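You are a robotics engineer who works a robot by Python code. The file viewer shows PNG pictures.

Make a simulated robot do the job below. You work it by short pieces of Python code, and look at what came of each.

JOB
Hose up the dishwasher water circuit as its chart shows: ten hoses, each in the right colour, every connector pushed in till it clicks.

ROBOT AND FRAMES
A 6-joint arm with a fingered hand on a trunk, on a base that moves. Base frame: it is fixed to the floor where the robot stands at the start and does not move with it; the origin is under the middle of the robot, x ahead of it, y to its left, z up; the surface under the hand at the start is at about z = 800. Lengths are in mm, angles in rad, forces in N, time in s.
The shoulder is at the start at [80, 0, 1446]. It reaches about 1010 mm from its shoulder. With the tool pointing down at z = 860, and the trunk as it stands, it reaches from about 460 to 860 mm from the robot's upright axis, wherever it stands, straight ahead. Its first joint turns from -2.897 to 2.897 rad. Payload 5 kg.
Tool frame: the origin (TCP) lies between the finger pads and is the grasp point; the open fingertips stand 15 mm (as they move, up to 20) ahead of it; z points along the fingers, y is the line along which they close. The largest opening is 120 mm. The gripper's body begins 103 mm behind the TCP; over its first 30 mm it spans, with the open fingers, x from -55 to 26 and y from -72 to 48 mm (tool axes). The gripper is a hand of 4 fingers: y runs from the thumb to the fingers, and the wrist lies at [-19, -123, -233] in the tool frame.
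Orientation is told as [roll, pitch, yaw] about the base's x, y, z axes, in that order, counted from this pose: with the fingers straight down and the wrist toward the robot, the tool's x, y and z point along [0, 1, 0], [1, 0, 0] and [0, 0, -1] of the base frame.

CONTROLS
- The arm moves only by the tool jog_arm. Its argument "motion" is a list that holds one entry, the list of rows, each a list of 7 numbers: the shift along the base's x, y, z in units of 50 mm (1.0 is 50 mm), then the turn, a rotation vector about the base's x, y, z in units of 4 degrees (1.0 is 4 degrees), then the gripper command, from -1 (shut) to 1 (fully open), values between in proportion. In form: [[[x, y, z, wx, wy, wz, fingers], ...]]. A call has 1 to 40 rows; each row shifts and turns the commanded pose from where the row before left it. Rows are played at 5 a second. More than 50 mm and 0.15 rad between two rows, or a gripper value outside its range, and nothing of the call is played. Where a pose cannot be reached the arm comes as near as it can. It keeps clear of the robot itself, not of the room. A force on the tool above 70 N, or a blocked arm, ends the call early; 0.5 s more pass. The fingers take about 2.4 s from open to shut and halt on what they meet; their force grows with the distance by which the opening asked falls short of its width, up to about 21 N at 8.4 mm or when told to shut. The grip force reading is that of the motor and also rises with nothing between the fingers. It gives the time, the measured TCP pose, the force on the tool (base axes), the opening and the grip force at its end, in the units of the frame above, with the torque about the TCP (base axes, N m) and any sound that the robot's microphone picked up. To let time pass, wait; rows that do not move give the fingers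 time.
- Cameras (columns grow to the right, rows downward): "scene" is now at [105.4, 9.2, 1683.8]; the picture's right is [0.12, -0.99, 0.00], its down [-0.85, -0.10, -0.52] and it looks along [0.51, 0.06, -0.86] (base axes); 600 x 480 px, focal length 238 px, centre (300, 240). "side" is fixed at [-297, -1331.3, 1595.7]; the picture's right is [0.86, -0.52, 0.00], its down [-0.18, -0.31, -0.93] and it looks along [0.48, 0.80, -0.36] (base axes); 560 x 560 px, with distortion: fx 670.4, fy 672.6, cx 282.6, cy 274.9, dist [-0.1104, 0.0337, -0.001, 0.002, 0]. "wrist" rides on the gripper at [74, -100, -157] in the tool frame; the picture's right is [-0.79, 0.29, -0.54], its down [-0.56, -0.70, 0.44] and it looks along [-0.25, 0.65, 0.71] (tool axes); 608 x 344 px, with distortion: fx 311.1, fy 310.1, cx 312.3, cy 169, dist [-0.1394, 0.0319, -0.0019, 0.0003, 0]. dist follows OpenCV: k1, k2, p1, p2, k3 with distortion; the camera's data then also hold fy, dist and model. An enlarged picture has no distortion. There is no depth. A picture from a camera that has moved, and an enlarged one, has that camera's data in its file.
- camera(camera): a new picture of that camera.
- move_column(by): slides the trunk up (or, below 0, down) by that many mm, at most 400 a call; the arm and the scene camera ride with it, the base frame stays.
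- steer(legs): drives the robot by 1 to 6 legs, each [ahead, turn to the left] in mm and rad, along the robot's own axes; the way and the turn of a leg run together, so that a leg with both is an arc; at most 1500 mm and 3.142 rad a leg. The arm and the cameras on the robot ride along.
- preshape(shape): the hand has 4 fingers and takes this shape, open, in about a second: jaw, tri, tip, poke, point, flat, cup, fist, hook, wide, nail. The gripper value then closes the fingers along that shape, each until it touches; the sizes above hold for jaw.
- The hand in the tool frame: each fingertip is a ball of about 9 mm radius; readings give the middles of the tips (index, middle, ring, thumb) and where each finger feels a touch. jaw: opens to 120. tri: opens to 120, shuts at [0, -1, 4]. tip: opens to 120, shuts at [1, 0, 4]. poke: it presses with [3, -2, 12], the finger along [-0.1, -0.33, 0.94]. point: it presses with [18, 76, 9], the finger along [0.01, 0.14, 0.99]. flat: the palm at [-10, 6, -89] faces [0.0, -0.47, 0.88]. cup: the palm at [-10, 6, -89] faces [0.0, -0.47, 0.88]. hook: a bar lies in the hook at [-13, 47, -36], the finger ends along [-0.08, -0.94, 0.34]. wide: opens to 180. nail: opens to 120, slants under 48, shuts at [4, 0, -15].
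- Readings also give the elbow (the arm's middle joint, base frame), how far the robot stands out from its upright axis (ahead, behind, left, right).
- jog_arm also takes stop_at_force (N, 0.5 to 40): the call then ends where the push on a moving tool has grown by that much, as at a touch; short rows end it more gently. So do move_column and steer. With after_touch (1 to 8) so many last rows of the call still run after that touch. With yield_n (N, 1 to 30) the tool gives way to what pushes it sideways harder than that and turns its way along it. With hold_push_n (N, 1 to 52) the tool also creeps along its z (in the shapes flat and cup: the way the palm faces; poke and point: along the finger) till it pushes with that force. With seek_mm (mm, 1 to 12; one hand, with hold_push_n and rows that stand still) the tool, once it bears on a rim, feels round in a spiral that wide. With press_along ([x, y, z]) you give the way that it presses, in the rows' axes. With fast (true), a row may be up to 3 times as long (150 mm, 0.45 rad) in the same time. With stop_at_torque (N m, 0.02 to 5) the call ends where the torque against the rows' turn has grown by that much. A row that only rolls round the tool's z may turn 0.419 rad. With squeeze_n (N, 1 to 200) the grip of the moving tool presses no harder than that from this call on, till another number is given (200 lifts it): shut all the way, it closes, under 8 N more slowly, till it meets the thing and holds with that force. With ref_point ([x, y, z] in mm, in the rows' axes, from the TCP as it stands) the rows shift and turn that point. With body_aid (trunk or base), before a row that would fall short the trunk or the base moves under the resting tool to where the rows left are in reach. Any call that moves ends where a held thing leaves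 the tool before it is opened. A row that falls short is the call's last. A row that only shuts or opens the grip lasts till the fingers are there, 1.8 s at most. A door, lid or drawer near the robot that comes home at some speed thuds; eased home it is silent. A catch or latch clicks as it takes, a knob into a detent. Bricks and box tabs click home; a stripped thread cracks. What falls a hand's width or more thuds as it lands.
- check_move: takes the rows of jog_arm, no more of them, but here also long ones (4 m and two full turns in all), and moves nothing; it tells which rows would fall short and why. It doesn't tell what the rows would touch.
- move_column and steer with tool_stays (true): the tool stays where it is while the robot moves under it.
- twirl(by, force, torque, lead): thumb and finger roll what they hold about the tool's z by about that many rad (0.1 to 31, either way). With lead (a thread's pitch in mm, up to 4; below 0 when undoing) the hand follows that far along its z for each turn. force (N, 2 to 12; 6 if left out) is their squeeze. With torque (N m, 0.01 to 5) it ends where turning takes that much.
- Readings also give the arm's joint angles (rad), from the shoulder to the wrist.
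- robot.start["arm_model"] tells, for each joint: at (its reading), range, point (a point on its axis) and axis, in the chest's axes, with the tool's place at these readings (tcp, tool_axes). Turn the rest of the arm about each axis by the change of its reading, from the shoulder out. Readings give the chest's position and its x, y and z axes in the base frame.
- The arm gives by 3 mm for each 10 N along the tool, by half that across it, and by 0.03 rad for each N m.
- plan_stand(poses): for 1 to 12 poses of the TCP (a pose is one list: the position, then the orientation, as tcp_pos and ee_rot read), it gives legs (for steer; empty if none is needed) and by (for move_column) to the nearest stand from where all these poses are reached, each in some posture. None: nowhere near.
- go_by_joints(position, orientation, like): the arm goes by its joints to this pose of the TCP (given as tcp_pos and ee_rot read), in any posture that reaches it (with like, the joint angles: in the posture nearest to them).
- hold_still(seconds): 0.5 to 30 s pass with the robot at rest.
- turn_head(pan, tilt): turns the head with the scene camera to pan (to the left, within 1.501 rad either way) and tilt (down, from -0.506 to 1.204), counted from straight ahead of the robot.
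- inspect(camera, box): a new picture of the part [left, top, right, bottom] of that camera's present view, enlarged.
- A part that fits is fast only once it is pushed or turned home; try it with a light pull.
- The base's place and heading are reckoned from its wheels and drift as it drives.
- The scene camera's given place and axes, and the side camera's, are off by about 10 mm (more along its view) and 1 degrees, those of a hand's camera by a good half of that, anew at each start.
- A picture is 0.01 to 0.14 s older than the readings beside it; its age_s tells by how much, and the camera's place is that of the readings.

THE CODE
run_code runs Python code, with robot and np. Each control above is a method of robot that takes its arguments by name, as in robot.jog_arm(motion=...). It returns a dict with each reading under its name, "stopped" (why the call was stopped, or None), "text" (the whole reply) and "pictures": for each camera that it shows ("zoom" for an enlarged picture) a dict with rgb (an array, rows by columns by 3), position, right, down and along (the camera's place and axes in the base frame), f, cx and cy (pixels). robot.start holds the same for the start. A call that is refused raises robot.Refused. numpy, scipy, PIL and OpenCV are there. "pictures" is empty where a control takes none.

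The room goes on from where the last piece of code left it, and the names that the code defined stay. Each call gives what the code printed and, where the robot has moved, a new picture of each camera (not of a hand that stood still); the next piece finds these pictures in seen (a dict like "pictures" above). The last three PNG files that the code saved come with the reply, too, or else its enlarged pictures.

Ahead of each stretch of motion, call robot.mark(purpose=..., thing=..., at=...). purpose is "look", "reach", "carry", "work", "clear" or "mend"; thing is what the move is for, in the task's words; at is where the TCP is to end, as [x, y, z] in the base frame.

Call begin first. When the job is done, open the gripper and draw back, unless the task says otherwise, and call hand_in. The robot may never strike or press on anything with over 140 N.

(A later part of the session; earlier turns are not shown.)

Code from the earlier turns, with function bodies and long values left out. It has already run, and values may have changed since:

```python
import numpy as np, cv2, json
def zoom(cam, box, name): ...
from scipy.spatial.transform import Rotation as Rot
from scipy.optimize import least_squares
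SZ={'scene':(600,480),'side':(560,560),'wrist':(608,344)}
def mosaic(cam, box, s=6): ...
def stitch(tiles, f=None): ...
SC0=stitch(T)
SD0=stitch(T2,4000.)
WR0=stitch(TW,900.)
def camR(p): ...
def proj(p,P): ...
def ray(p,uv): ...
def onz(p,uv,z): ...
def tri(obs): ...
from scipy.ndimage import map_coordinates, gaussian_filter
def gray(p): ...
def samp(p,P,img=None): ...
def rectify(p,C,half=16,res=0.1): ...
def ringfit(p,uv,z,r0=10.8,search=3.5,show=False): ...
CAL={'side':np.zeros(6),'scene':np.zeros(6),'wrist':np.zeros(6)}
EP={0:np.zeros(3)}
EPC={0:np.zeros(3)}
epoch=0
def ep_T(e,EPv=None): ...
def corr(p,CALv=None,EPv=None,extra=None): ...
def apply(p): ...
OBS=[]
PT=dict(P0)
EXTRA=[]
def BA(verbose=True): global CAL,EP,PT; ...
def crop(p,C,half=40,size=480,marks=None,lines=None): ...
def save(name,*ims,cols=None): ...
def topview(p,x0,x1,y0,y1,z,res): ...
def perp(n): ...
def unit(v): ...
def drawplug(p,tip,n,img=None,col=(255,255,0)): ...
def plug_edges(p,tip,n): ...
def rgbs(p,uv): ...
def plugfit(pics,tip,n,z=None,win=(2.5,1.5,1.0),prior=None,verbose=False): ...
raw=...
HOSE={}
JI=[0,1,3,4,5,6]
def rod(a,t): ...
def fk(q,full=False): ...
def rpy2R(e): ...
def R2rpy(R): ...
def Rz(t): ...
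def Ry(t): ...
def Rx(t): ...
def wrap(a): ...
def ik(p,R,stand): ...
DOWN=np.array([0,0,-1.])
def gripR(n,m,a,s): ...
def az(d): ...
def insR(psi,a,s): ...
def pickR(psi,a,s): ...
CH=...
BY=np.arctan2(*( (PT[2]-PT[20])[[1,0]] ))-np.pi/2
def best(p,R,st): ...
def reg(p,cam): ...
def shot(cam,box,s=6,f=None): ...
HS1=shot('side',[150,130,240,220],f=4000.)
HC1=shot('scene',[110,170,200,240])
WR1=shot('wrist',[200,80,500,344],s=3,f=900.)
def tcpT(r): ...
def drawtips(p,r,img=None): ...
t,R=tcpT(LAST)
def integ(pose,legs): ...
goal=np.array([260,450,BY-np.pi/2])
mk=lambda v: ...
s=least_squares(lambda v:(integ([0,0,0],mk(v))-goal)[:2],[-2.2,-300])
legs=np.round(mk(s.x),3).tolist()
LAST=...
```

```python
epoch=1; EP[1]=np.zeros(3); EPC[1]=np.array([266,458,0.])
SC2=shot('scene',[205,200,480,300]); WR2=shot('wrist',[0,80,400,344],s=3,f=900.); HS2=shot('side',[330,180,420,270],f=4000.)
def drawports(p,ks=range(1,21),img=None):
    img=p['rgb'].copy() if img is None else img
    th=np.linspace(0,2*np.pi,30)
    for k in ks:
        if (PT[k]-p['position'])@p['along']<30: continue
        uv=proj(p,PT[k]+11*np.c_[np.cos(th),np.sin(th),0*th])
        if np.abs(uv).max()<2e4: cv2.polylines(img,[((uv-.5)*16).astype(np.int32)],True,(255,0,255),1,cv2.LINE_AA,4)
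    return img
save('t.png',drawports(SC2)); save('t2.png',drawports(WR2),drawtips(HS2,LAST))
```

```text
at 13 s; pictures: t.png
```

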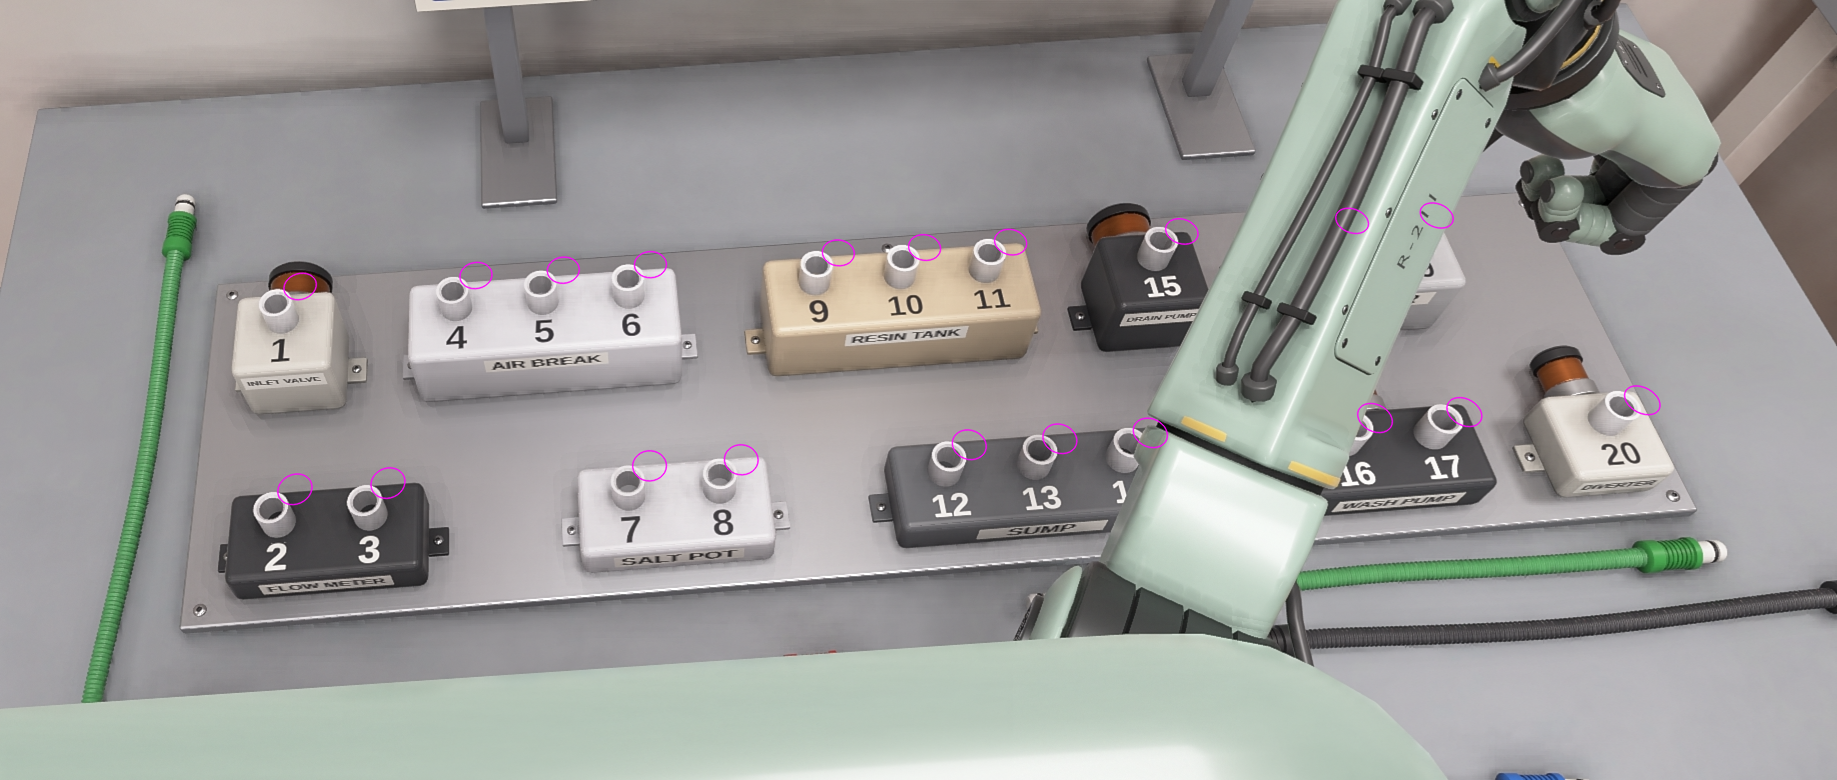

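View /workdir/runs/start0/t2.png

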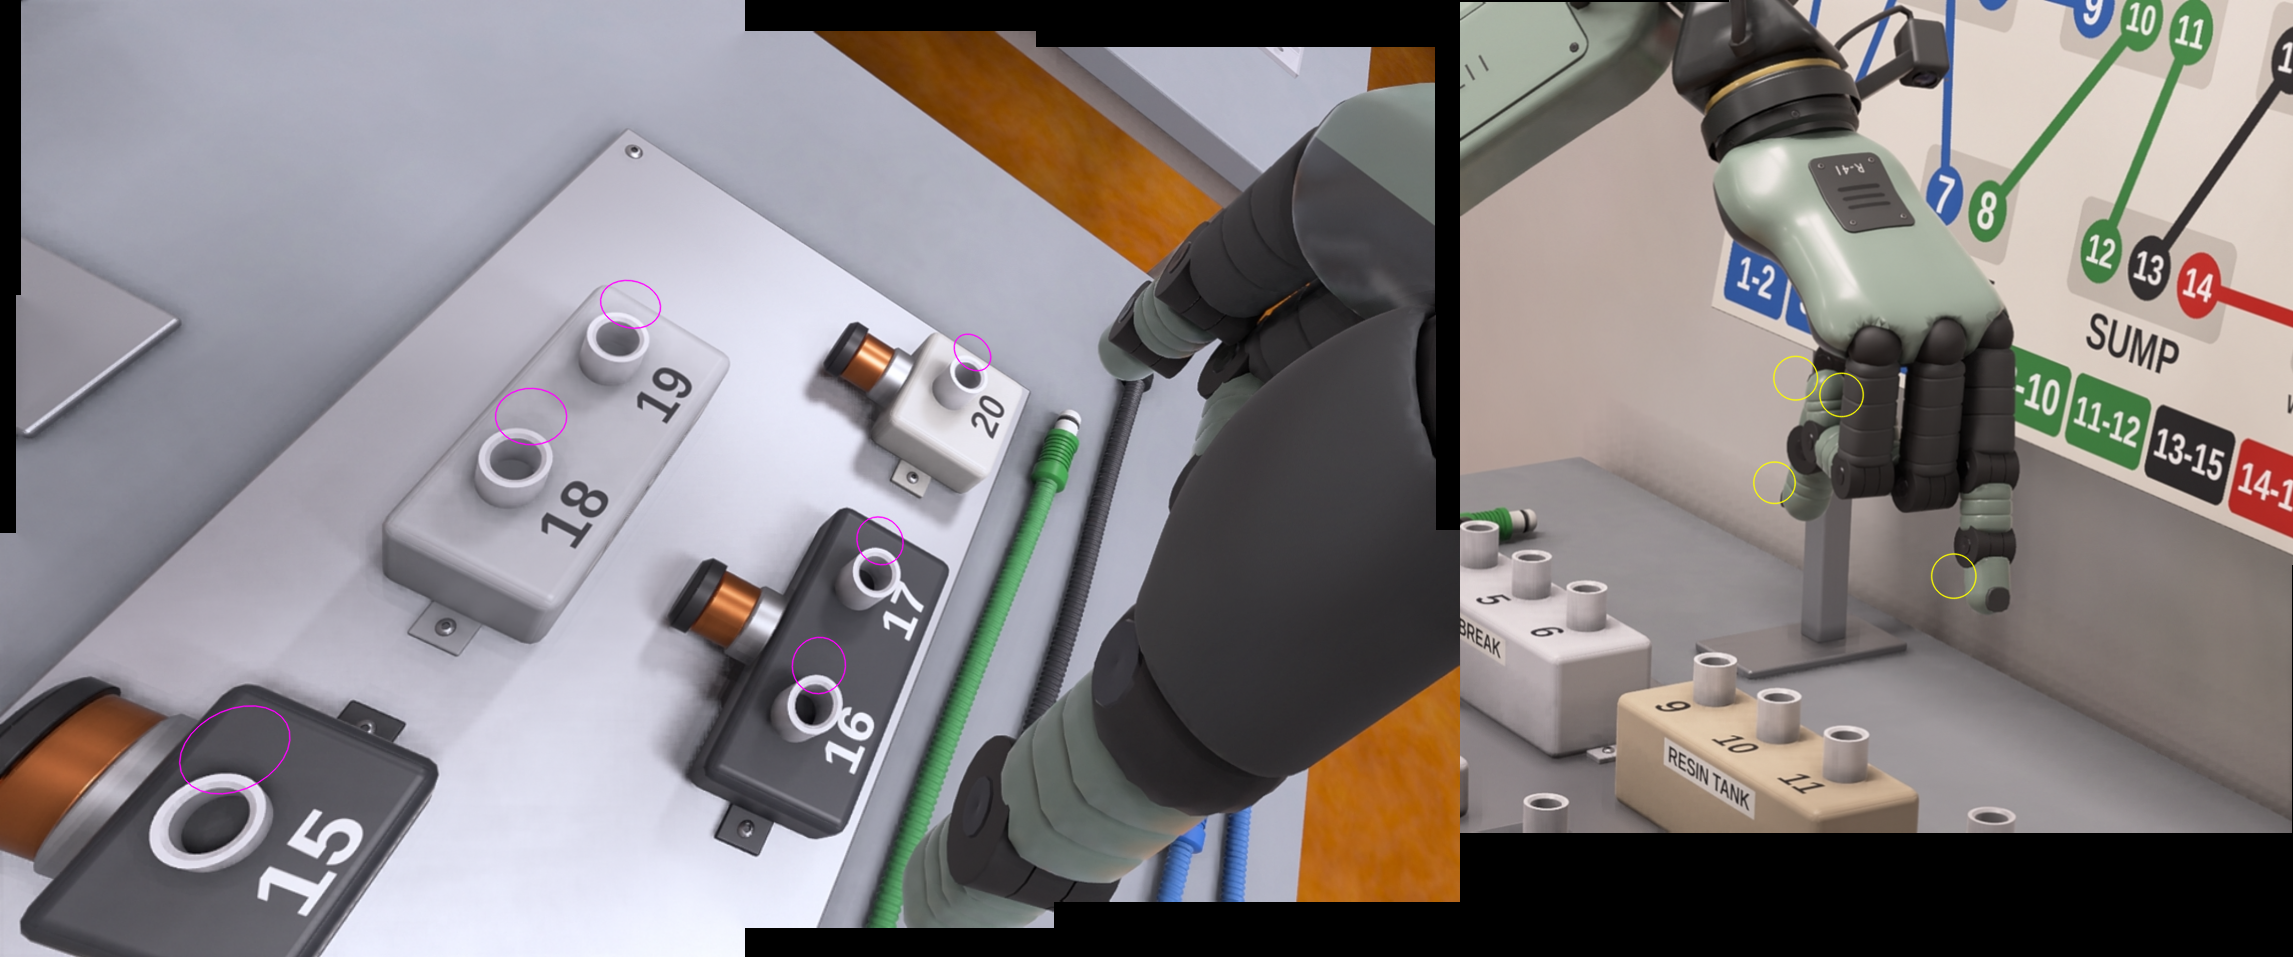

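```python
def addports(p,d,sig=0.5,search=3.5):
    for k,uv in d.items():
        u,r=ringfit(p,uv,PT[k][2],search=search); print(k,(u-uv).round(1),round(r,2),end='; '); OBS.append((p,k,u,sig))
    print()
addports(SC2,{1:(275,303),2:(272,507),3:(366,500),4:(452,292),5:(540,286),6:(627,281),7:(627,483),8:(719,477),9:(815,266),10:(901,260),11:(987,254),12:(947,459),13:(1038,452),15:(1157,243),17:(1441,420),20:(1618,407)})
addports(WR2,{15:(211,822),16:(815,703),17:(876,574),18:(515,459),19:(618,338),20:(968,375)},0.7)
for k,uv in (('sFL',(199,610)),('sFR',(1673,496)),('t3',(439,540)),('t8',(779,515)),('cBL',(38,110))): OBS.append((SC2,k,np.array(uv,float),1.5))
TIPOBS=[]
def crop2full(q,p,uv): return np.array([p['cx']+(uv[0]-q['cx'])*p['f']/q['f'],p['cy']+(uv[1]-q['cy'])*p['f']/q['f']])
t1=np.array([503.9,507.7,1076.0]); q=crop(HS1,t1+[0,0,50],130,900); t1m=np.array([504.3,507.2,1075.5]); R1=rpy2R([0,0.001,-0.001])
TIPOBS+= [(HS1,0,t1m+R1@[0.1,-70.1,2.6],crop2full(q,HS1,(240,669))),(HS1,0,t1m+R1@[-0.1,63.4,5.0],crop2full(q,HS1,(663,611)))]
t2=np.array([732.9,-83.9,1076.4]); R2=rpy2R([0.001,0.0015,-1.648])
TIPOBS+= [(HS2,1,t2+R2@[0.1,-70.1,2.6],np.array([344,497.])),(HS2,1,t2+R2@[-0.1,63.4,5.0],np.array([527,590.]))]
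def tipres(C,E,P,RO):
    r=[]
    for p,e,X,uv in TIPOBS:
        Re,te=ep_T(e,E); R,o=corr(p,C,E); q=(Re@X+te-o)@R
        r.append((np.array([p['cx']+p['f']*q[0]/q[2],p['cy']+p['f']*q[1]/q[2]])-uv)*q[2]/p['f']/1.2)
    return np.concatenate(r)
EXTRA[:]=[tipres]
PTold=dict(PT)
res=BA(); print(tipres(CAL,EP,PT,None).round(1))
for k in (1,2,10,20,'cBL'): print(k,PT[k].round(1),(PT[k]-PTold[k]).round(1))
for p in (SC0,WR0,SC2,WR2): print(p['extra'].round(4))
```

```text
1 [ 0.3 -0.3] 11.1; 2 [-1.2  0.6] 11.1; 3 [-1.6  0.5] 11.11; 4 [ 0.3 -1.8] 11.06; 5 [ 0.2 -2.1] 11.05; 6 [ 0.9 -3.4] 11.09; 7 [ 0.8 -2.3] 11.04; 8 [ 1.  -3.3] 11.05; 9 [ 1.8 -1.9] 11.11; 10 [ 2.5 -2. ] 11.14; 11 [ 2.9 -2.1] 11.11; 12 [ 2.2 -2.6] 11.1; 13 [ 2.2 -2.4] 11.07; 15 [ 4.7 -3.3] 11.16; 17 [ 4.4 -1.1] 11.17; 20 [ 5.  -1.6] 11.09; 
15 [-1.7 -2. ] 11.09; 16 [0.6 1.2] 11.13; 17 [ 1.1 -1.5] 11.09; 18 [ 1.5 -1.5] 11.05; 19 [ 0.7 -1. ] 11.03; 20 [ 1.3 -0.9] 11.1; 
cost 7.023803246326182
side [0.27 0.25 0.19] [ 3.9 -0.3  7.9]
scene [-0.08 -0.9  -0.05] [  3.   -0.6 -11.9]
wrist [0.12 0.09 0.72] [-1.2  0.3 -2.3]
{0: array([0., 0., 0.]), 1: array([  8.6637, -10.3535,  -0.0105])}
[-0.1 -0.6 -0.1  0.6  0.6 -0.5 -0.5  0.4]
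1 [917.  592.8 893.1] [-1.8  0.2  2.1]
2 [777.3 603.4 865.2] [-1.5  0.2  2.1]
10 [884.4 164.  893.1] [-1.4  0.4  2.1]
20 [ 709.8 -284.1  865.2] [-0.9  0.7  2.1]
cBL [1213.1  809.5  797.8] [-1.4  1.9  1.7]
[-0.      0.0001 -0.     -0.0542 -0.0159  0.0415]
[ 0.0001 -0.0003 -0.     -0.012   0.0218  0.0932]
[ 0.     -0.0001  0.0001  0.036  -0.021  -0.0374]
[ 0.0001 -0.0001 -0.0001 -0.0054  0.0058 -0.0968]
at 13 s; pictures: none, as the robot has not moved
```

```python
from scipy.interpolate import CubicSpline, PchipInterpolator
ZP=812.3; ZT=ZP-10.5
for h,l in raw.items():
    for i,(p,a,b) in enumerate(l):
        t=onz(p,a,ZP); r=onz(p,b,ZP); n=unit(t-r); t=(t+r)/2+n*26.7
        HOSE[h][i]=plugfit([p],t,n,z=ZP)
def toW(t,R=None):
    Re,te=ep_T(epoch); return (Re@t+te,Re@R) if R is not None else Re@t+te
def toRep(P):
    Re,te=ep_T(epoch); return Re.T@(np.array(P)-te)
def pose(r=None): return toW(*tcpT(r or LAST))
def stand(r=None):
    r=r or LAST; c=toW(np.array(r['chest position'])); ax=np.array(r['chest axes'])[0]
    return np.array([c[0],c[1],np.arctan2(ax[1],ax[0])+EP[epoch][2],c[2]])
def qnow(r=None): return np.array((r or LAST)['joint angles'])[JI]
def gcmd(w): return float(np.clip(w/60.-1,-1,1))
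def rv(R): return Rot.from_matrix(R).as_rotvec()
def ex(v): return Rot.from_rotvec(v).as_matrix()
def path(wps,vmax=42,wmax=0.13,acc=14,vend=None):
    """wps: list of (pos,R,width); smooth, eased rows. returns list of (pos,R,width) without the first"""
    P=np.array([w[0] for w in wps],float); G=np.array([w[2] for w in wps],float); n=len(wps)
    Qs=[Rot.from_matrix(w[1]).as_quat() for w in wps]
    for i in range(1,n):
        if Qs[i]@Qs[i-1]<0: Qs[i]=-Qs[i]
    d=[max(np.linalg.norm(P[i+1]-P[i]),np.linalg.norm(rv(wps[i+1][1]@wps[i][1].T))*vmax/wmax,1e-3) for i in range(n-1)]
    u=np.r_[0,np.cumsum(d)]; uu=np.linspace(0,u[-1],600)
    fP=PchipInterpolator(u,P); fQ=PchipInterpolator(u,np.array(Qs)); fG=PchipInterpolator(u,G)
    PP=fP(uu); RR=Rot.from_quat(fQ(uu))
    ds=np.maximum(np.linalg.norm(np.diff(PP,axis=0),axis=1),(RR[1:]*RR[:-1].inv()).magnitude()*vmax/wmax)+1e-6
    S=np.r_[0,np.cumsum(ds)]; L=S[-1]
    v=np.minimum(vmax,np.minimum(np.sqrt(2*acc*S+4),np.sqrt(2*(vend or acc)*(L-S)+4)))
    Tt=np.r_[0,np.cumsum(ds/(0.5*(v[1:]+v[:-1])))]; N=max(1,int(np.ceil(Tt[-1])))
    us=np.interp(np.arange(1,N+1)*Tt[-1]/N,Tt,uu)
    return [(fP(x),Rot.from_quat(fQ(x)).as_matrix(),float(fG(x))) for x in us]
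def rows_of(start,pts):
    Re,_=ep_T(epoch); p,R=start[:2]; rows=[]
    for p2,R2,w in pts:
        rows.append(np.r_[Re.T@(p2-p)/50,Re.T@rv(R2@R.T)/np.radians(4),gcmd(w)].tolist()); p,R=p2,R2
    return rows
def handcaps(w):
    h=max(w,18)/2+9
    return {'index':[((8,42,-88),(5,34+h*.45,-42),10),((5,34+h*.45,-42),(2,10+h*.9,-14),10),((2,10+h*.9,-14),(0,h,4),9)],
    'thumb':[((0,-45,-100),(0,-34-h*.35,-52),16),((0,-34-h*.35,-52),(0,-12-h*.8,-18),11),((0,-12-h*.8,-18),(0,-h,4),9.5)],
    'curl':[((-14,42,-92),(-14,42,-42),10),((-14,42,-42),(-13,12,-35),10),((-13,12,-35),(-12,-5,-55),9),((-38,40,-92),(-38,40,-46),10),((-38,40,-46),(-35,10,-44),10),((-35,10,-44),(-33,-8,-64),9)],
    'palm':[((8,30,-103),(0,-50,-135),20),((-40,30,-103),(-35,-50,-135),20),((-19,-55,-143),(-19,-70,-163),42)],
    'cam':[((76,-104,-163),(77,-108,-168),20),((10,-80,-172),(74,-104,-165),8)],
    'wrist':[((-19,-81,-177),(-19,-123,-233),40),((-19,-123,-233),(-19,-123,-233.1),60)]}
def spheres(p,R,w,st=None,q=None):
    C=[];r=[];nm=[]
    def cap(a,b,rad,name):
        k=max(2,int(np.linalg.norm(b-a)/(rad*.8))+1)
        for t in np.linspace(0,1,k): C.append(a+(b-a)*t); r.append(rad); nm.append(name)
    for name,l in handcaps(w).items():
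        for a,b,rad in l: cap(p+R@np.array(a,float),p+R@np.array(b,float),rad,name)
    if q is not None:
        _,_,pts,_=fk(q,True); pts=pts@Rz(st[2]).T+[st[0],st[1],st[3]]
        cap(pts[1],pts[2],55,'upper'); cap(pts[2],pts[4],48,'fore')
    return np.array(C),np.array(r),nm
BLK=[[1],[2,3],[4,5,6],[7,8],[9,10,11],[12,13,14],[15],[16,17],[18,19],[20]]
RB=Rz(BY)
def dbox(C,lo,hi): 
    d=np.maximum(lo-C,C-hi); return np.linalg.norm(np.maximum(d,0),axis=1)+np.minimum(d.max(1),0)
def dseg(C,a,b):
    t=np.clip((C-a)@(b-a)/max((b-a)@(b-a),1e-9),0,1); return np.linalg.norm(C-a-t[:,None]*(b-a),axis=1)
ARCH={}
def obst(C):
    B=C@RB; o={}
    c0=np.array([478,862,0])@RB
    o['table']=dbox(B,np.array([c0[0],c0[1]-1355,ZT-35]),np.array([c0[0]+735,c0[1],ZT]))
    b0=PT[2]@RB; o['board']=dbox(B,np.array([b0[0]-56,b0[1]-950,ZT]),np.array([b0[0]+195,b0[1]+70,ZT+7]))
    for b in BLK:
        Pb=np.array([PT[k] for k in b])@RB
        o['blk%d'%b[0]]=dbox(B,Pb.min(0)+[-42,-32,-100],Pb.max(0)+[20,32,-22])
    o['ports']=np.min([dseg(C,PT[k]-[0,0,22],PT[k]-[0,0,6])-11 for k in range(1,21)],0)
    c=[x[0] for x in CH]; e1=unit(c[1]-c[0]); e2=unit(c[2]-c[0]); e3=np.cross(e1,e2)
    o['chart']=dbox((C-c[0])@np.array([e1,e2,e3]).T,np.array([0,0,-8]),np.array([657,330,8]))
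    o['wall']=c0[0]+740-B[:,0]
    for k,A in ARCH.items(): o[k]=np.min([dseg(C,A[i],A[i+1]) for i in range(len(A)-1)],0)-7
    return o
def audit(pts,st=None,q0=None,lim=25,quiet=False):
    st=stand() if st is None else st; q=qnow() if q0 is None else q0; worst={}; ms=[]; dq=0
    for i,(p,R,w) in enumerate(pts):
        s=ik(p,R,st)
        if not s: ms.append(-9); qq=None
        else:
            qq,m=min(s,key=lambda x:np.abs(x[0]-q)[3:].sum()); ms.append(m); dq=max(dq,np.abs(qq-q).max()); q=qq
        C,r,nm=spheres(p,R,w,st,qq)
        for k,d in obst(C).items():
            d=d-r; j=d.argmin()
            if d[j]<worst.get(k,(1e9,))[0]: worst[k]=(round(float(d[j]),1),nm[j],i)
    if not quiet:
        print('rows',len(pts),'min margin %.2f at %d'%(min(ms),int(np.argmin(ms))),'max dq %.2f'%dq,'q end',q.round(2)); print({k:v for k,v in worst.items() if v[0]<lim})
    return min(ms),worst,q
CMD=None
def brief(r):
    p,R=pose(r); print('t',r['time_s'],'tcp',p.round(1),'F',r['ft_force'],'M',r['moment'],'w',r['gripper_width'],'gf',r['grip_force'],'stopped',r['stopped'])
    for l in r['text'].split('\n'):
        if l.split(':')[0] not in ('time_s','tcp_pos','ee_rot','ft_force','moment','gripper_width','grip_force','shape','joint angles','elbow','trunk travel left (down, up)','robot x, y, heading','stands out','chest position','chest axes','head pan, tilt'): print('  ',l)
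def play(pts,start=None,**kw):
    global LAST,CMD
    start=start or CMD; rows=rows_of(start,pts)
    for i in range(0,len(rows),40):
        LAST=robot.jog_arm(motion=[rows[i:i+40]],**kw)
        if LAST['stopped']: break
    brief(LAST); p,R=pose()
    if LAST['stopped'] or any(k in kw for k in ('hold_push_n','yield_n')): CMD=(p,R,pts[-1][2])
    else:
        CMD=pts[-1]; print('   err',(p-CMD[0]).round(1),rv(R@CMD[1].T).round(3))
    return LAST
def chk(pts,start=None):
    print(robot.check_move(motion=[rows_of(start or CMD,pts)[:40]])['text'])
p,R=toW(t2,R2); CMD=(p,R,120.)
SG=35.; TZ=np.array([0,0,4.])
def grasp(tip,n,a,s,up=0.7,m=DOWN):
    R=gripR(n,m,np.radians(a),s); return tip-n*SG+[0,0,up]-R@TZ,R
tip,n=HOSE['B1'][1]; gp,gR=grasp(tip,n,50,-1); print(tip,gp)
hov=(gp+[0,0,45]-n*10,gR,36.)
pts=path([CMD,(gp+[20,-120,170],ex(rv(gR@CMD[1].T)*.72)@CMD[1],60.),hov])
audit(pts); chk(pts); audit([hov,(gp,gR,36.)])
```

```text
[552.78428967 321.36053472 812.30022159] [556.20371791 358.7756041  816.06626539]
rows 17 min margin 0.16 at 9 max dq 0.15 q end [-2.34 -0.37  2.06 -0.91 -1.57  0.47]
{}
would fall short: row 14, 15, 16, 17 (row 14: the arm would meet the robot's body; short by 5.0 mm and 0.017 rad; no clear posture reaches the last pose from here; it does with the base -100.0 mm ahead and 0.0 to the left; it does with the tool turned by [0.192, 0.122, -0.122] rad about the base axes; with body_aid the robot looks for a place from which the rows are in reach)
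fingertips at the last pose, as now bent (base frame): [[613.0, 374.0, 856.0], [546.0, 410.0, 910.0], [542.0, 400.0, 930.0], [479.0, 387.0, 858.0]]
rows 2 min margin 0.44 at 0 max dq 1.32 q end [-2.31 -0.38  1.93 -0.91 -1.46  0.56]
{'table': (1.7, 'thumb', 1)}
at 13 s; pictures: scene, wrist, side
```

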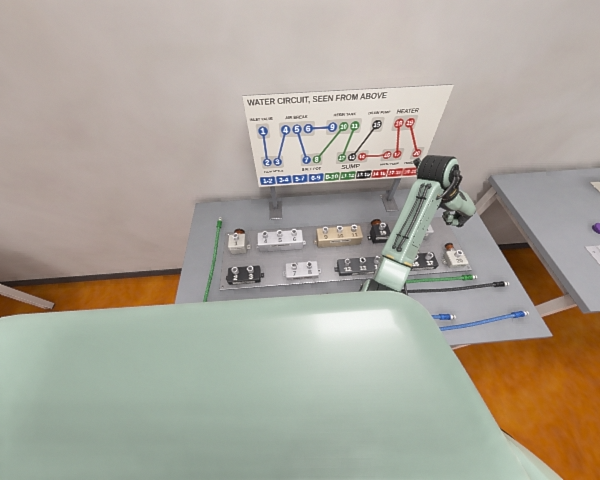

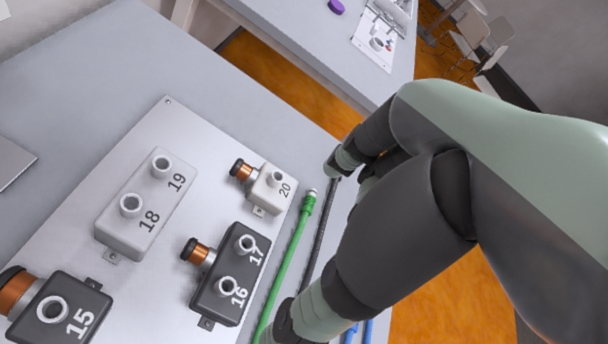

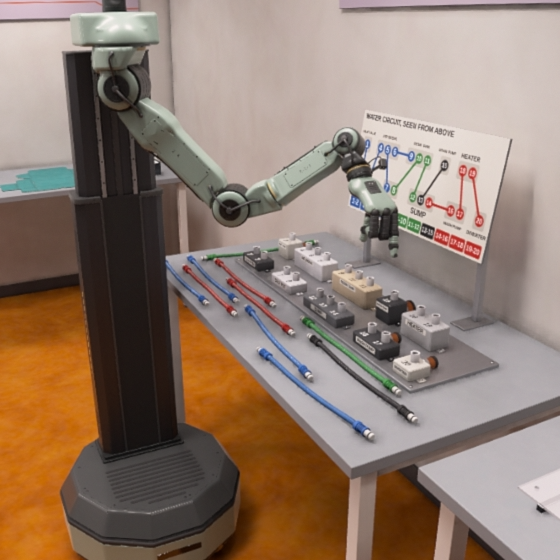

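```python
SD3=shot('side',[40,0,200,230],s=2.5,f=1600.)
st=stand(); print(st)
COL=(np.array([-260,-135,0.]),np.array([-80,135,1500.]))
img=SD3['rgb'].copy()
for z in (700,1100,1450):
    c=np.array([[COL[0][0],COL[0][1],z],[COL[1][0],COL[0][1],z],[COL[1][0],COL[1][1],z],[COL[0][0],COL[1][1],z]])@Rz(st[2]).T+[st[0],st[1],0]
    cv2.polylines(img,[proj(SD3,c).astype(np.int32)],True,(255,255,0),1)
save('t.png',img)
def selfclear(p,R,st,q):
    C,r,nm=spheres(p,R,30,st,q); B=(C-[st[0],st[1],0])@Rz(st[2]); return (dbox(B,*COL)-r).min()
print([round(selfclear(p,R,st,best(p,R,st)[1])) for p,R,w in pts])
def score(poses,st,det=False):
    out=[]
    for p,R in poses:
        m,q=best(p,R,st)
        if q is None: out.append(-1.); continue
        out.append(min(m,(selfclear(p,R,st,q)-20)/100,abs(q[4])-0.1))
    return np.array(out) if det else min(out)
def insP(k,psi,a,s,h=0):
    R=insR(psi,a,s); return PT[k]+[0,0,SG-20+h]-R@TZ,R
def up(pr,h): return pr[0]+[0,0,h],pr[1]
need=[grasp(*HOSE['B1'][1],55,-1),grasp(*HOSE['B2'][1],55,-1)]
need+=[up(need[0],70),up(need[1],70),insP(1,266,55,-1),insP(1,266,55,-1,80),insP(4,266,55,-1),insP(2,176,60,1),insP(3,176,60,1),
  (np.array([610,630,815.]),pickR(170,60,1)),(np.array([610,530,815.]),pickR(170,60,1)),(np.array([620,530,880.]),pickR(170,45,1)@np.eye(3))][:-1]
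R_=[]
for x in range(140,301,30):
    for y in range(420,621,40):
        if np.hypot(x-529,y-804)<400: continue
        for h in (-95,-70,-45,-20):
            for z in (1400,1447,1490):
                R_.append((score(need,(x,y,np.radians(h),z)),x,y,h,z))
R_.sort(reverse=True)
for r in R_[:14]: print(r[1:],score(need,(r[1],r[2],np.radians(r[3]),r[4]),True).round(2))
```

```text
[ 275.17835223  449.04114388   -1.66036689 1446.4       ]
[105, 105, 105, 105, 105, 105, 105, 105, 104, 105, 83, 53, 23, -3, -20, -28, -30]
(170, 420, -45, 1490) [0.62 0.5  0.56 0.38 0.42 0.73 0.45 0.33 0.44 0.48 0.33]
(200, 420, -45, 1490) [0.63 0.42 0.52 0.29 0.61 0.76 0.63 0.32 0.43 0.46 0.3 ]
(170, 460, -45, 1490) [0.44 0.64 0.41 0.44 0.43 0.78 0.39 0.4  0.53 0.42 0.28]
(140, 420, -45, 1447) [0.64 0.49 0.5  0.36 0.45 0.76 0.47 0.44 0.54 0.4  0.25]
(200, 500, -70, 1490) [0.74 0.39 0.52 0.39 0.43 0.78 0.35 0.45 0.58 0.38 0.25]
(200, 460, -45, 1490) [0.39 0.56 0.36 0.42 0.62 0.82 0.58 0.39 0.52 0.39 0.24]
(170, 460, -70, 1447) [0.68 0.29 0.48 0.29 0.46 0.77 0.45 0.48 0.58 0.37 0.22]
(170, 420, -45, 1447) [0.61 0.43 0.44 0.29 0.64 0.82 0.66 0.44 0.53 0.38 0.22]
(230, 460, -45, 1490) [0.41 0.45 0.39 0.32 0.7  0.85 0.73 0.37 0.51 0.38 0.22]
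(230, 500, -70, 1490) [0.7  0.27 0.48 0.27 0.62 0.85 0.55 0.43 0.58 0.36 0.21]
(200, 540, -70, 1490) [0.57 0.59 0.51 0.4  0.41 0.77 0.24 0.54 0.52 0.33 0.2 ]
(140, 420, -70, 1400) [0.57 0.3  0.42 0.26 0.45 0.73 0.51 0.54 0.62 0.35 0.2 ]
(140, 460, -45, 1447) [0.5  0.56 0.47 0.35 0.45 0.77 0.42 0.51 0.62 0.34 0.2 ]
(200, 420, -45, 1447) [0.6  0.34 0.4  0.21 0.69 0.85 0.8  0.43 0.52 0.36 0.2 ]
at 13 s; pictures: t.png
```

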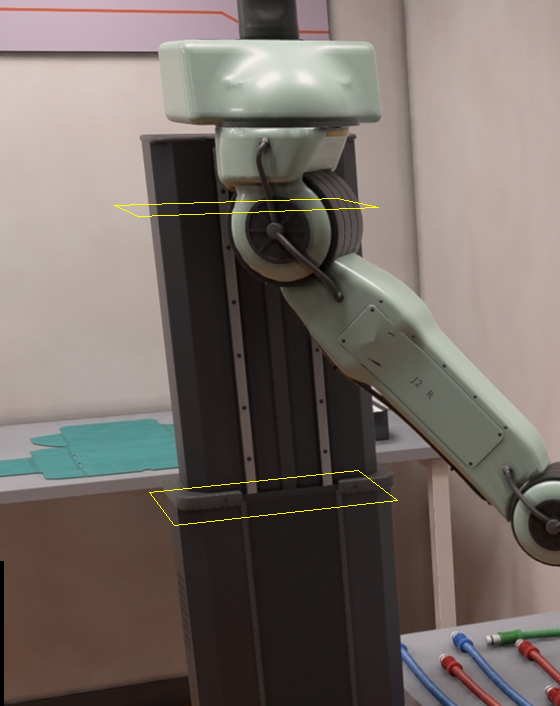

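```python
R_=[]
for th in range(10,80,5):
    for d in range(40,161,20):
        for t2_ in (0,-10,-20,-30,-40):
            for z in (1447,1470,1490):
                s_=integ(st[:3],[[0,np.radians(th)],[-d,np.radians(t2_)]])
                R_.append((score(need,(*s_,z)),th,d,t2_,z,s_))
R_.sort(key=lambda r:-r[0])
for r in R_[:8]+[r for r in R_ if r[3]==0][:5]+[r for r in R_ if r[4]==1447][:4]: print(r[1:5],r[5].round(2),score(need,(*r[5],r[4]),True).round(2))
```

```text
(75, 120, -40, 1490) [185.28 524.83  -1.05] [0.44 0.6  0.4  0.41 0.4  0.76 0.25 0.52 0.54 0.34 0.22]
(70, 120, -40, 1490) [192.23 532.37  -1.14] [0.5  0.6  0.48 0.41 0.4  0.76 0.25 0.53 0.53 0.33 0.21]
(70, 60, -40, 1490) [233.7  490.71  -1.14] [0.69 0.28 0.47 0.28 0.67 0.85 0.62 0.41 0.56 0.36 0.21]
(75, 60, -40, 1490) [230.23 486.93  -1.05] [0.65 0.37 0.46 0.37 0.68 0.85 0.63 0.41 0.56 0.36 0.21]
(75, 100, -40, 1490) [200.27 512.2   -1.05] [0.47 0.58 0.45 0.4  0.51 0.84 0.41 0.48 0.57 0.34 0.21]
(75, 80, -40, 1490) [215.25 499.56  -1.05] [0.54 0.55 0.48 0.4  0.6  0.85 0.53 0.45 0.6  0.35 0.21]
(70, 80, -40, 1490) [219.88 504.6   -1.14] [0.64 0.46 0.48 0.4  0.59 0.85 0.52 0.45 0.59 0.35 0.21]
(70, 100, -40, 1490) [206.05 518.48  -1.14] [0.56 0.58 0.49 0.4  0.5  0.83 0.4  0.49 0.56 0.34 0.21]
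(35, 40, 0, 1490) [255.26 483.73  -1.05] [0.65 0.22 0.43 0.22 0.73 0.85 0.75 0.38 0.54 0.36 0.2 ]
(40, 40, 0, 1490) [252.31 481.86  -0.96] [0.62 0.31 0.43 0.31 0.73 0.85 0.77 0.38 0.52 0.35 0.19]
(45, 40, 0, 1490) [249.54 479.74  -0.87] [0.46 0.4  0.43 0.32 0.74 0.85 0.77 0.39 0.46 0.35 0.19]
(25, 60, 0, 1490) [254.79 505.47  -1.22] [0.66 0.24 0.44 0.24 0.74 0.85 0.67 0.43 0.59 0.34 0.18]
(50, 40, 0, 1490) [246.96 477.39  -0.79] [0.3  0.44 0.3  0.31 0.75 0.85 0.78 0.39 0.39 0.34 0.18]
(75, 160, -40, 1447) [155.32 550.09  -1.05] [0.41 0.38 0.42 0.31 0.4  0.73 0.2  0.65 0.64 0.23 0.12]
(75, 40, -40, 1447) [245.21 474.3   -1.05] [0.53 0.19 0.32 0.19 0.78 0.85 0.85 0.47 0.6  0.28 0.12]
(65, 40, -30, 1447) [247.28 477.07  -1.05] [0.53 0.2  0.32 0.2  0.79 0.85 0.85 0.47 0.6  0.28 0.11]
(70, 160, -40, 1447) [164.58 560.15  -1.14] [0.45 0.46 0.44 0.3  0.41 0.74 0.21 0.66 0.63 0.22 0.11]
at 13 s; pictures: none, as the robot has not moved
```

```python
A1_=55
tip,n=HOSE['B1'][1]; gp,gR=grasp(tip,n,A1_,-1)
legs=[[0,0.70],[-70,0]]; s2=integ(st[:3],legs); print(s2,score(need,(*s2,1487),True).round(2))
wp=(gp+[15,-90,110],gR,36.)
for s_ in (st,(st[0],st[1],st[2]+.35,1447),(st[0],st[1],st[2]+.7,1447),(*s2,1447),(*s2,1487)): print(round(score([wp[:2]],s_),2),end=' ')
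pts=path([CMD,(np.array([650,70,1000.]),ex(rv(gR@CMD[1].T)*.55)@CMD[1],70.),wp]); m,_,_=audit(pts)
r=robot.check_move(motion=[rows_of(CMD,pts)]); print(r['text']); print({k:v for k,v in r.items() if k not in('text','pictures')})
```

```text
[235.05299448 506.39927901  -0.96036689] [0.33 0.51 0.32 0.36 0.74 0.85 0.67 0.46 0.57 0.31 0.16]
0.23 0.19 -0.02 -0.3 -0.33 rows 16 min margin 0.23 at 0 max dq 0.12 q end [-1.8  -0.45  2.33 -0.65 -1.31  0.  ]
{}
every row is in reach
fingertips at the last pose, as now bent (base frame): [[628.0, 274.0, 920.0], [561.0, 305.0, 977.0], [557.0, 293.0, 996.0], [495.0, 287.0, 922.0]]
{'stopped': None, 'every row is in reach': '', 'fingertips at the last pose, as now bent (base frame)': [[628.0, 274.0, 920.0], [561.0, 305.0, 977.0], [557.0, 293.0, 996.0], [495.0, 287.0, 922.0]]}
at 13 s; pictures: scene, wrist, side
```

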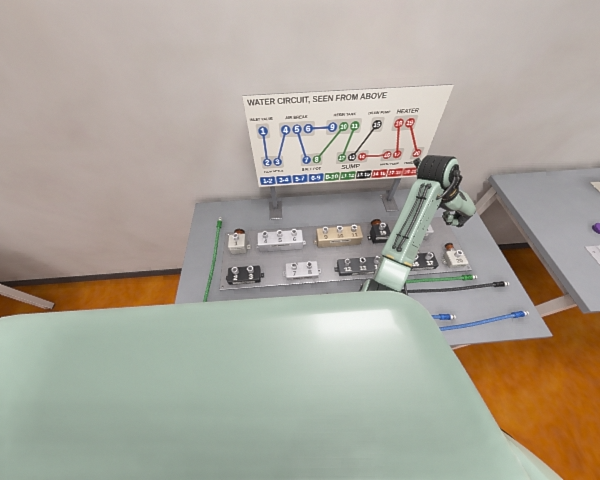

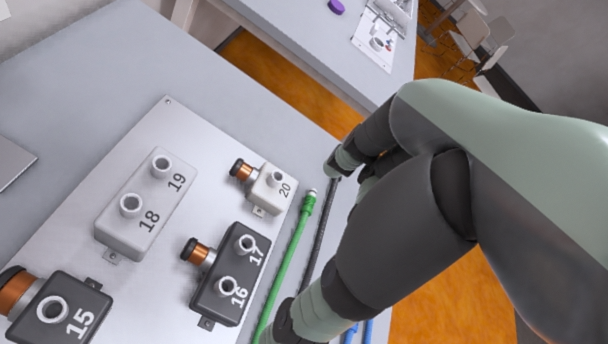

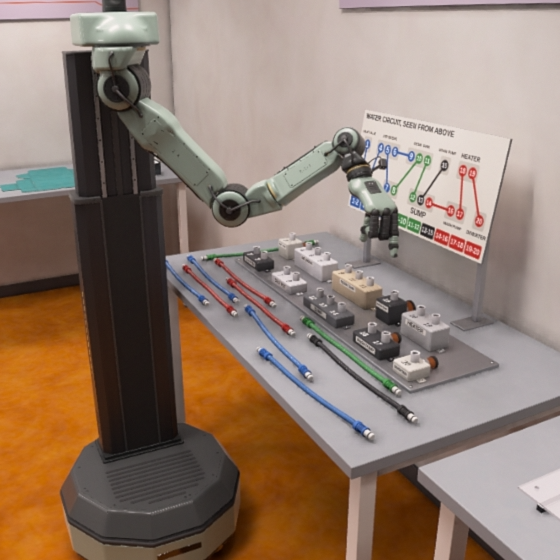

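```python
def rebase(p,R,sa,sb):
    """pose as carried from stand sa to stand sb"""
    D=Rz(sb[2]-sa[2]); return D@(p-[sa[0],sa[1],sa[3]])+[sb[0],sb[1],sb[3]],D@R
sN=np.array([*s2,st[3]+40]); sU=np.array([*st[:3],st[3]+40])
hv=(gp+[12,10,85],gR); print(score([hv],sN))
pw_,Rw_=rebase(*hv,sN,sU); print(pw_)
c0=(CMD[0]+[0,0,40],CMD[1],120.)
pts=path([c0,((c0[0]+pw_)/2+[20,0,10],ex(rv(Rw_@c0[1].T)*.55)@c0[1],70.),(pw_,Rw_,36.)]); m,_,_=audit(pts,sU); print(min(selfclear(p,R,sU,best(p,R,sU)[1]) for p,R,w in pts))
if m>0.05:
    robot.mark(purpose='reach',thing='blue hose for 1-2',at=toRep(gp).round().tolist())
    LAST=robot.move_column(by=40); brief(LAST); CMD=c0
    play(pts)
    if not LAST['stopped']:
        LAST=robot.steer(legs=legs); brief(LAST); print(stand())
```

```text
0.39184739588492234
[441.1295879  128.96452356 901.27868205]
rows 14 min margin 0.23 at 0 max dq 0.11 q end [-1.27 -0.49  2.16 -0.76 -1.26  0.28]
{}
59.18473958849212
t 14.5 tcp [ 737.6 -100.2 1116.4] F [-0.1, 0.2, 0.4] M [0.01, 0.0, 0.02] w 115.9 gf 0.0 stopped None
   fingertips: [[-0.1, 63.4, 5.0], [-11.8, -5.1, -55.3], [-32.7, -8.3, -64.4], [0.1, -70.1, 2.6]]
t 18.5 tcp [440.  128.4 899.2] F [0.6, -1.3, -0.2] M [0.03, 0.0, 0.0] w 35.2 gf 0.1 stopped None
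   fingertips: [[0.7, 27.1, 4.3], [-12.6, -4.2, -55.3], [-32.7, -8.3, -64.4], [-0.3, -28.7, 3.5]]
   joints allow a turn about the tool's z of: [1.222, -0.349]
   err [-1.1 -0.6 -2.1] [-0.    -0.004 -0.003]
t 22.4 tcp [568.6 365.  898.6] F [0.0, -0.8, 0.1] M [0.0, 0.04, 0.01] w 35.2 gf 0.0 stopped None
   fingertips: [[0.7, 27.1, 4.3], [-12.6, -4.2, -55.3], [-32.7, -8.3, -64.4], [-0.3, -28.7, 3.5]]
[ 2.38432177e+02  5.02029526e+02 -9.60606894e-01  1.48810000e+03]
at 22 s; pictures: scene, wrist, side
```

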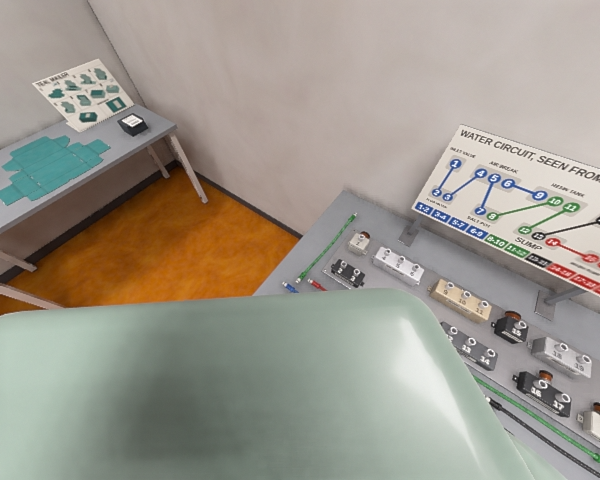

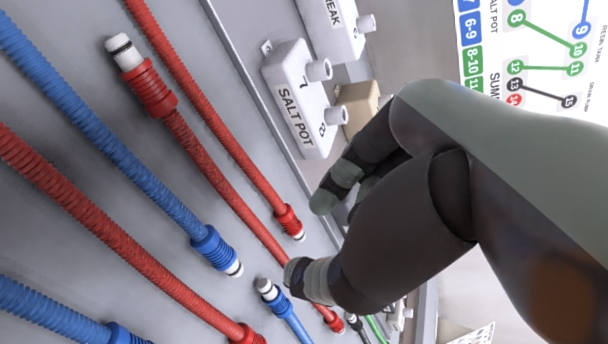

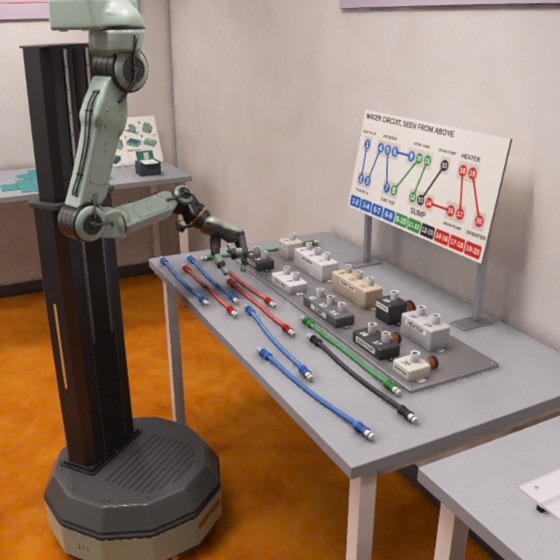

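```python
robot.mark(purpose='look',thing='board and hoses',at=LAST['tcp_pos'])
RD=[LAST]
LAST=robot.turn_head(pan=0.8,tilt=1.0); RD.append(LAST)
def newepoch():
    global epoch
    e=epoch+1; c=np.array(LAST['chest position'])*[1,1,0]; w=toW(c)
    EPC[e]=c; EP[e]=np.r_[(w-c)[:2],EP[epoch][2]]; epoch=e
def rawproj(cam,P):
    p=reg(dict(robot.camera(camera=cam)['pictures'][cam]),cam); uv=proj(p,P)
    if p.get('dist') is not None:
        x=(uv-[p['cx'],p['cy']])/p['f']; r2=(x**2).sum(1); k=p['dist']; uv=x*(1+k[0]*r2+k[1]*r2**2)[:,None]*[p['f'],p['fy']]+[p['cx'],p['cy']]
    return uv,p
def look(cam,P,pad=40,s=6,f=None):
    """mosaic round 3D points"""
    P=np.atleast_2d(P); uv,p=rawproj(cam,P); d=((P-p['position'])@p['along']).min(); h=pad*p['f']/d; W,H=SZ[cam]
    box=[max(uv[:,0].min()-h,0),max(uv[:,1].min()-h,0),min(uv[:,0].max()+h,W),min(uv[:,1].max()+h,H)]
    return shot(cam,box,s,f or p['f']*s)
TH=np.linspace(0,2*np.pi,36,endpoint=False); UU=np.c_[np.cos(TH),np.sin(TH),0*TH]
def ringscore(p,C):
    C=np.atleast_2d(C); f=lambda r:samp(p,(C[:,None,:]+UU[None]*r).reshape(-1,3)).reshape(len(C),-1)
    a=f(9.6); return (np.tanh((a-f(12.3))/20).mean(1)+np.tanh((a-f(3.))/40).mean(1))/2
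def register(p,ks,rng=24,add=True):
    g=np.arange(-rng,rng+.1,1.); D=np.array([[a,b,0] for a in g for b in g])
    S={k:ringscore(p,PT[k]+D).reshape(len(g),-1) for k in ks}
    c=np.mean([PT[k] for k in ks],0); bestv=(-1e9,)
    for yw in np.arange(-0.03,0.0301,0.002):
        tot=sum(map_coordinates(S[k],np.meshgrid(np.arange(len(g))-yw*(PT[k][1]-c[1]),np.arange(len(g))+yw*(PT[k][0]-c[0]),indexing='ij'),order=1,cval=0) for k in ks)
        i=tot.argmax()
        if tot.ravel()[i]>bestv[0]: bestv=(tot.ravel()[i],yw,D[i])
    _,yw,d=bestv; obs=[]
    for k in ks:
        C=c+Rz(yw)@(PT[k]-c)+d
        if ringscore(p,C)[0]>0.55:
            u,r=ringfit(p,proj(p,C)[0],PT[k][2],search=1.4)
            if abs(r-11.05)<0.35: obs.append((k,u))
    def f(x):
        R,o=corr(p,None,{**EP,epoch:x[:3]},np.r_[0,0,0,0,0,x[3]]); q=(np.array([PT[k] for k,u in obs])-o)@R
        return np.r_[((np.c_[p['cx']+p['f']*q[:,0]/q[:,2],p['cy']+p['f']*q[:,1]/q[:,2]]-np.array([u for k,u in obs]))*q[:,2:]/p['f']).ravel(),x[3]*0.05]
    r=least_squares(f,np.r_[EP[epoch],0],loss='soft_l1',f_scale=.5,x_scale=[1,1,.001,1]); print('reg',[k for k,u in obs],'shift',(r.x[:3]-EP[epoch]).round(4),'dz',r.x[3].round(1),'rms',r.fun.std().round(2))
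    EP[epoch]=r.x[:3]; apply(p)
    if add: OBS.extend((p,k,u,0.5) for k,u in obs)
newepoch()
ALLP=np.array([PT[k] for k in range(1,21)])
SC3=look('scene',ALLP,60); register(SC3,range(1,21))
WR3=shot('wrist',[80,0,400,344],s=3,f=900.)
tip,n=HOSE['B1'][1]
im=drawports(WR3)
for h,i in (('B1',1),('R1',1),('R2',0),('B3',0),('R3',1)): im=drawplug(WR3,*HOSE[h][i],img=im)
save('t.png',drawtips(WR3,LAST,im))
```

```text
reg [1, 2, 3, 4, 5, 6, 7, 8, 9, 10, 11, 12, 13, 14, 15, 16, 17, 18, 19, 20] shift [ 0.047  -0.4217  0.0091] dz -0.1 rms 0.05
at 24 s; pictures: scene, wrist, side, t.png
```

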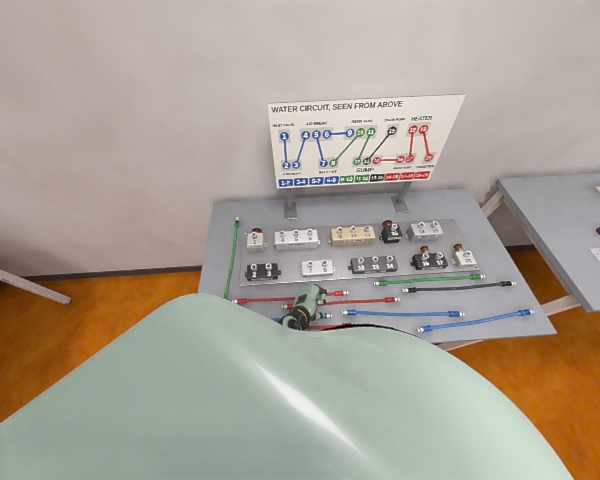

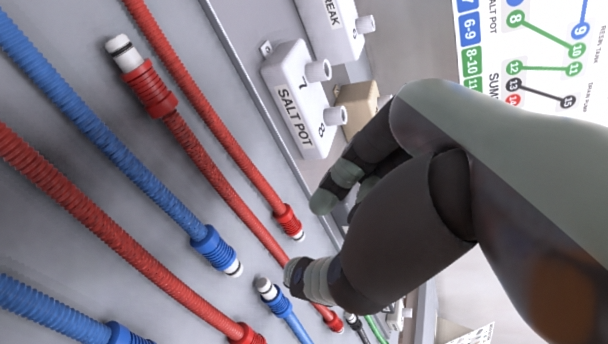

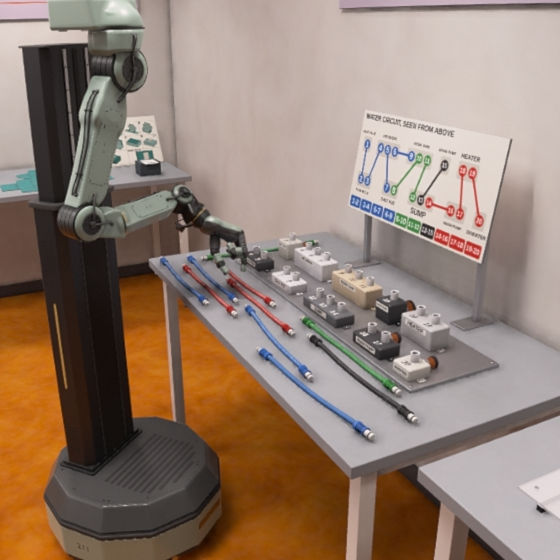

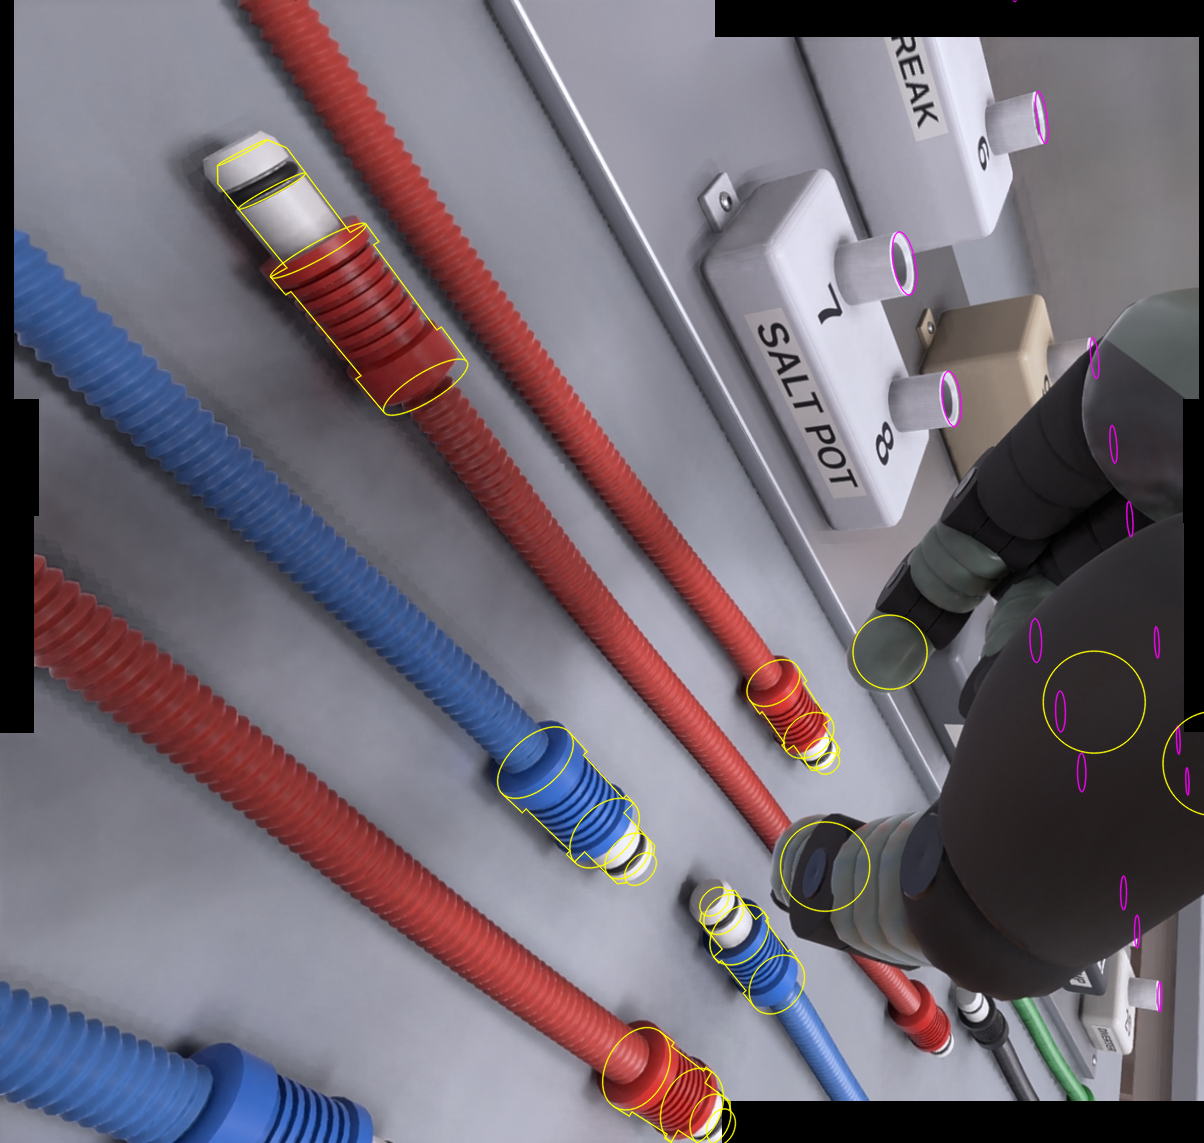

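```python
addports(WR3,{k:proj(WR3,PT[k])[0] for k in (7,8)},1.0,search=1.4)
for h,i in (('B1',1),('R1',1),('R2',0),('B3',0)):
    t,n=plugfit([SC0,WR3,SD0],*HOSE[h][i]); print(h,t.round(1),n.round(3),(t-HOSE[h][i][0]).round(1), (t-n*30)[2].round(1))
HE=[]
def he_add(r,p):
    t,R=tcpT(r); HE.append((R.T@(p['p0']-t),R.T@p['R0']))
he_add(robot.start,WR0); he_add({'tcp_pos':[503.9,507.7,1076.0],'ee_rot':[0,.001,-.001]},WR1)
he_add({'tcp_pos':[732.1,-85.0,1076.2],'ee_rot':[0.001,0.002,-1.648]},WR2); he_add({'tcp_pos':[733.7,-82.7,1076.6],'ee_rot':[0.001,0.001,-1.648]},WR2)
he_add(LAST,WR3)
for a,b in HE: print(a.round(2),rv(b@HE[0][1].T).round(4))
print(WR0['p0'],WR1['p0'],[r['tcp_pos'] for r in RD])
```

```text
7 [-2.6  0.3] 10.93; 8 [-2.7 -0.2] 11.01; 
B1 [554.  322.6 809.8] [-0.088 -0.996 -0.01 ] [ 1.3  1.3 -2.5] 810.1
R1 [633.8 238.9 809.7] [-0.063 -0.998 -0.001] [ 1.5  1.  -2.6] 809.7
R2 [613.  508.2 810.2] [0.071 0.997 0.002] [ 0.8  1.3 -2.1] 810.2
B3 [560.6 282.4 809.5] [ 0.171  0.985 -0.022] [ 1.5  1.  -2.8] 810.2
[  72.6  -100.83 -157.4 ] [0. 0. 0.]
[  72.4   -99.03 -156.4 ] [ 0.0005  0.0011 -0.0007]
[  75.22 -100.9  -157.42] [-0.0011 -0.0024  0.003 ]
[  73.8   -98.33 -157.13] [-0.0001 -0.0024  0.003 ]
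[  73.28  -99.89 -156.69] [ 0.0018 -0.0002 -0.0026]
[ 404.1  579.4 1232.6] [ 405.1  580.2 1232.5] [[560.8, 378.4, 898.6], [560.9, 379.6, 899.7]]
at 24 s; pictures: none, as the robot has not moved
```

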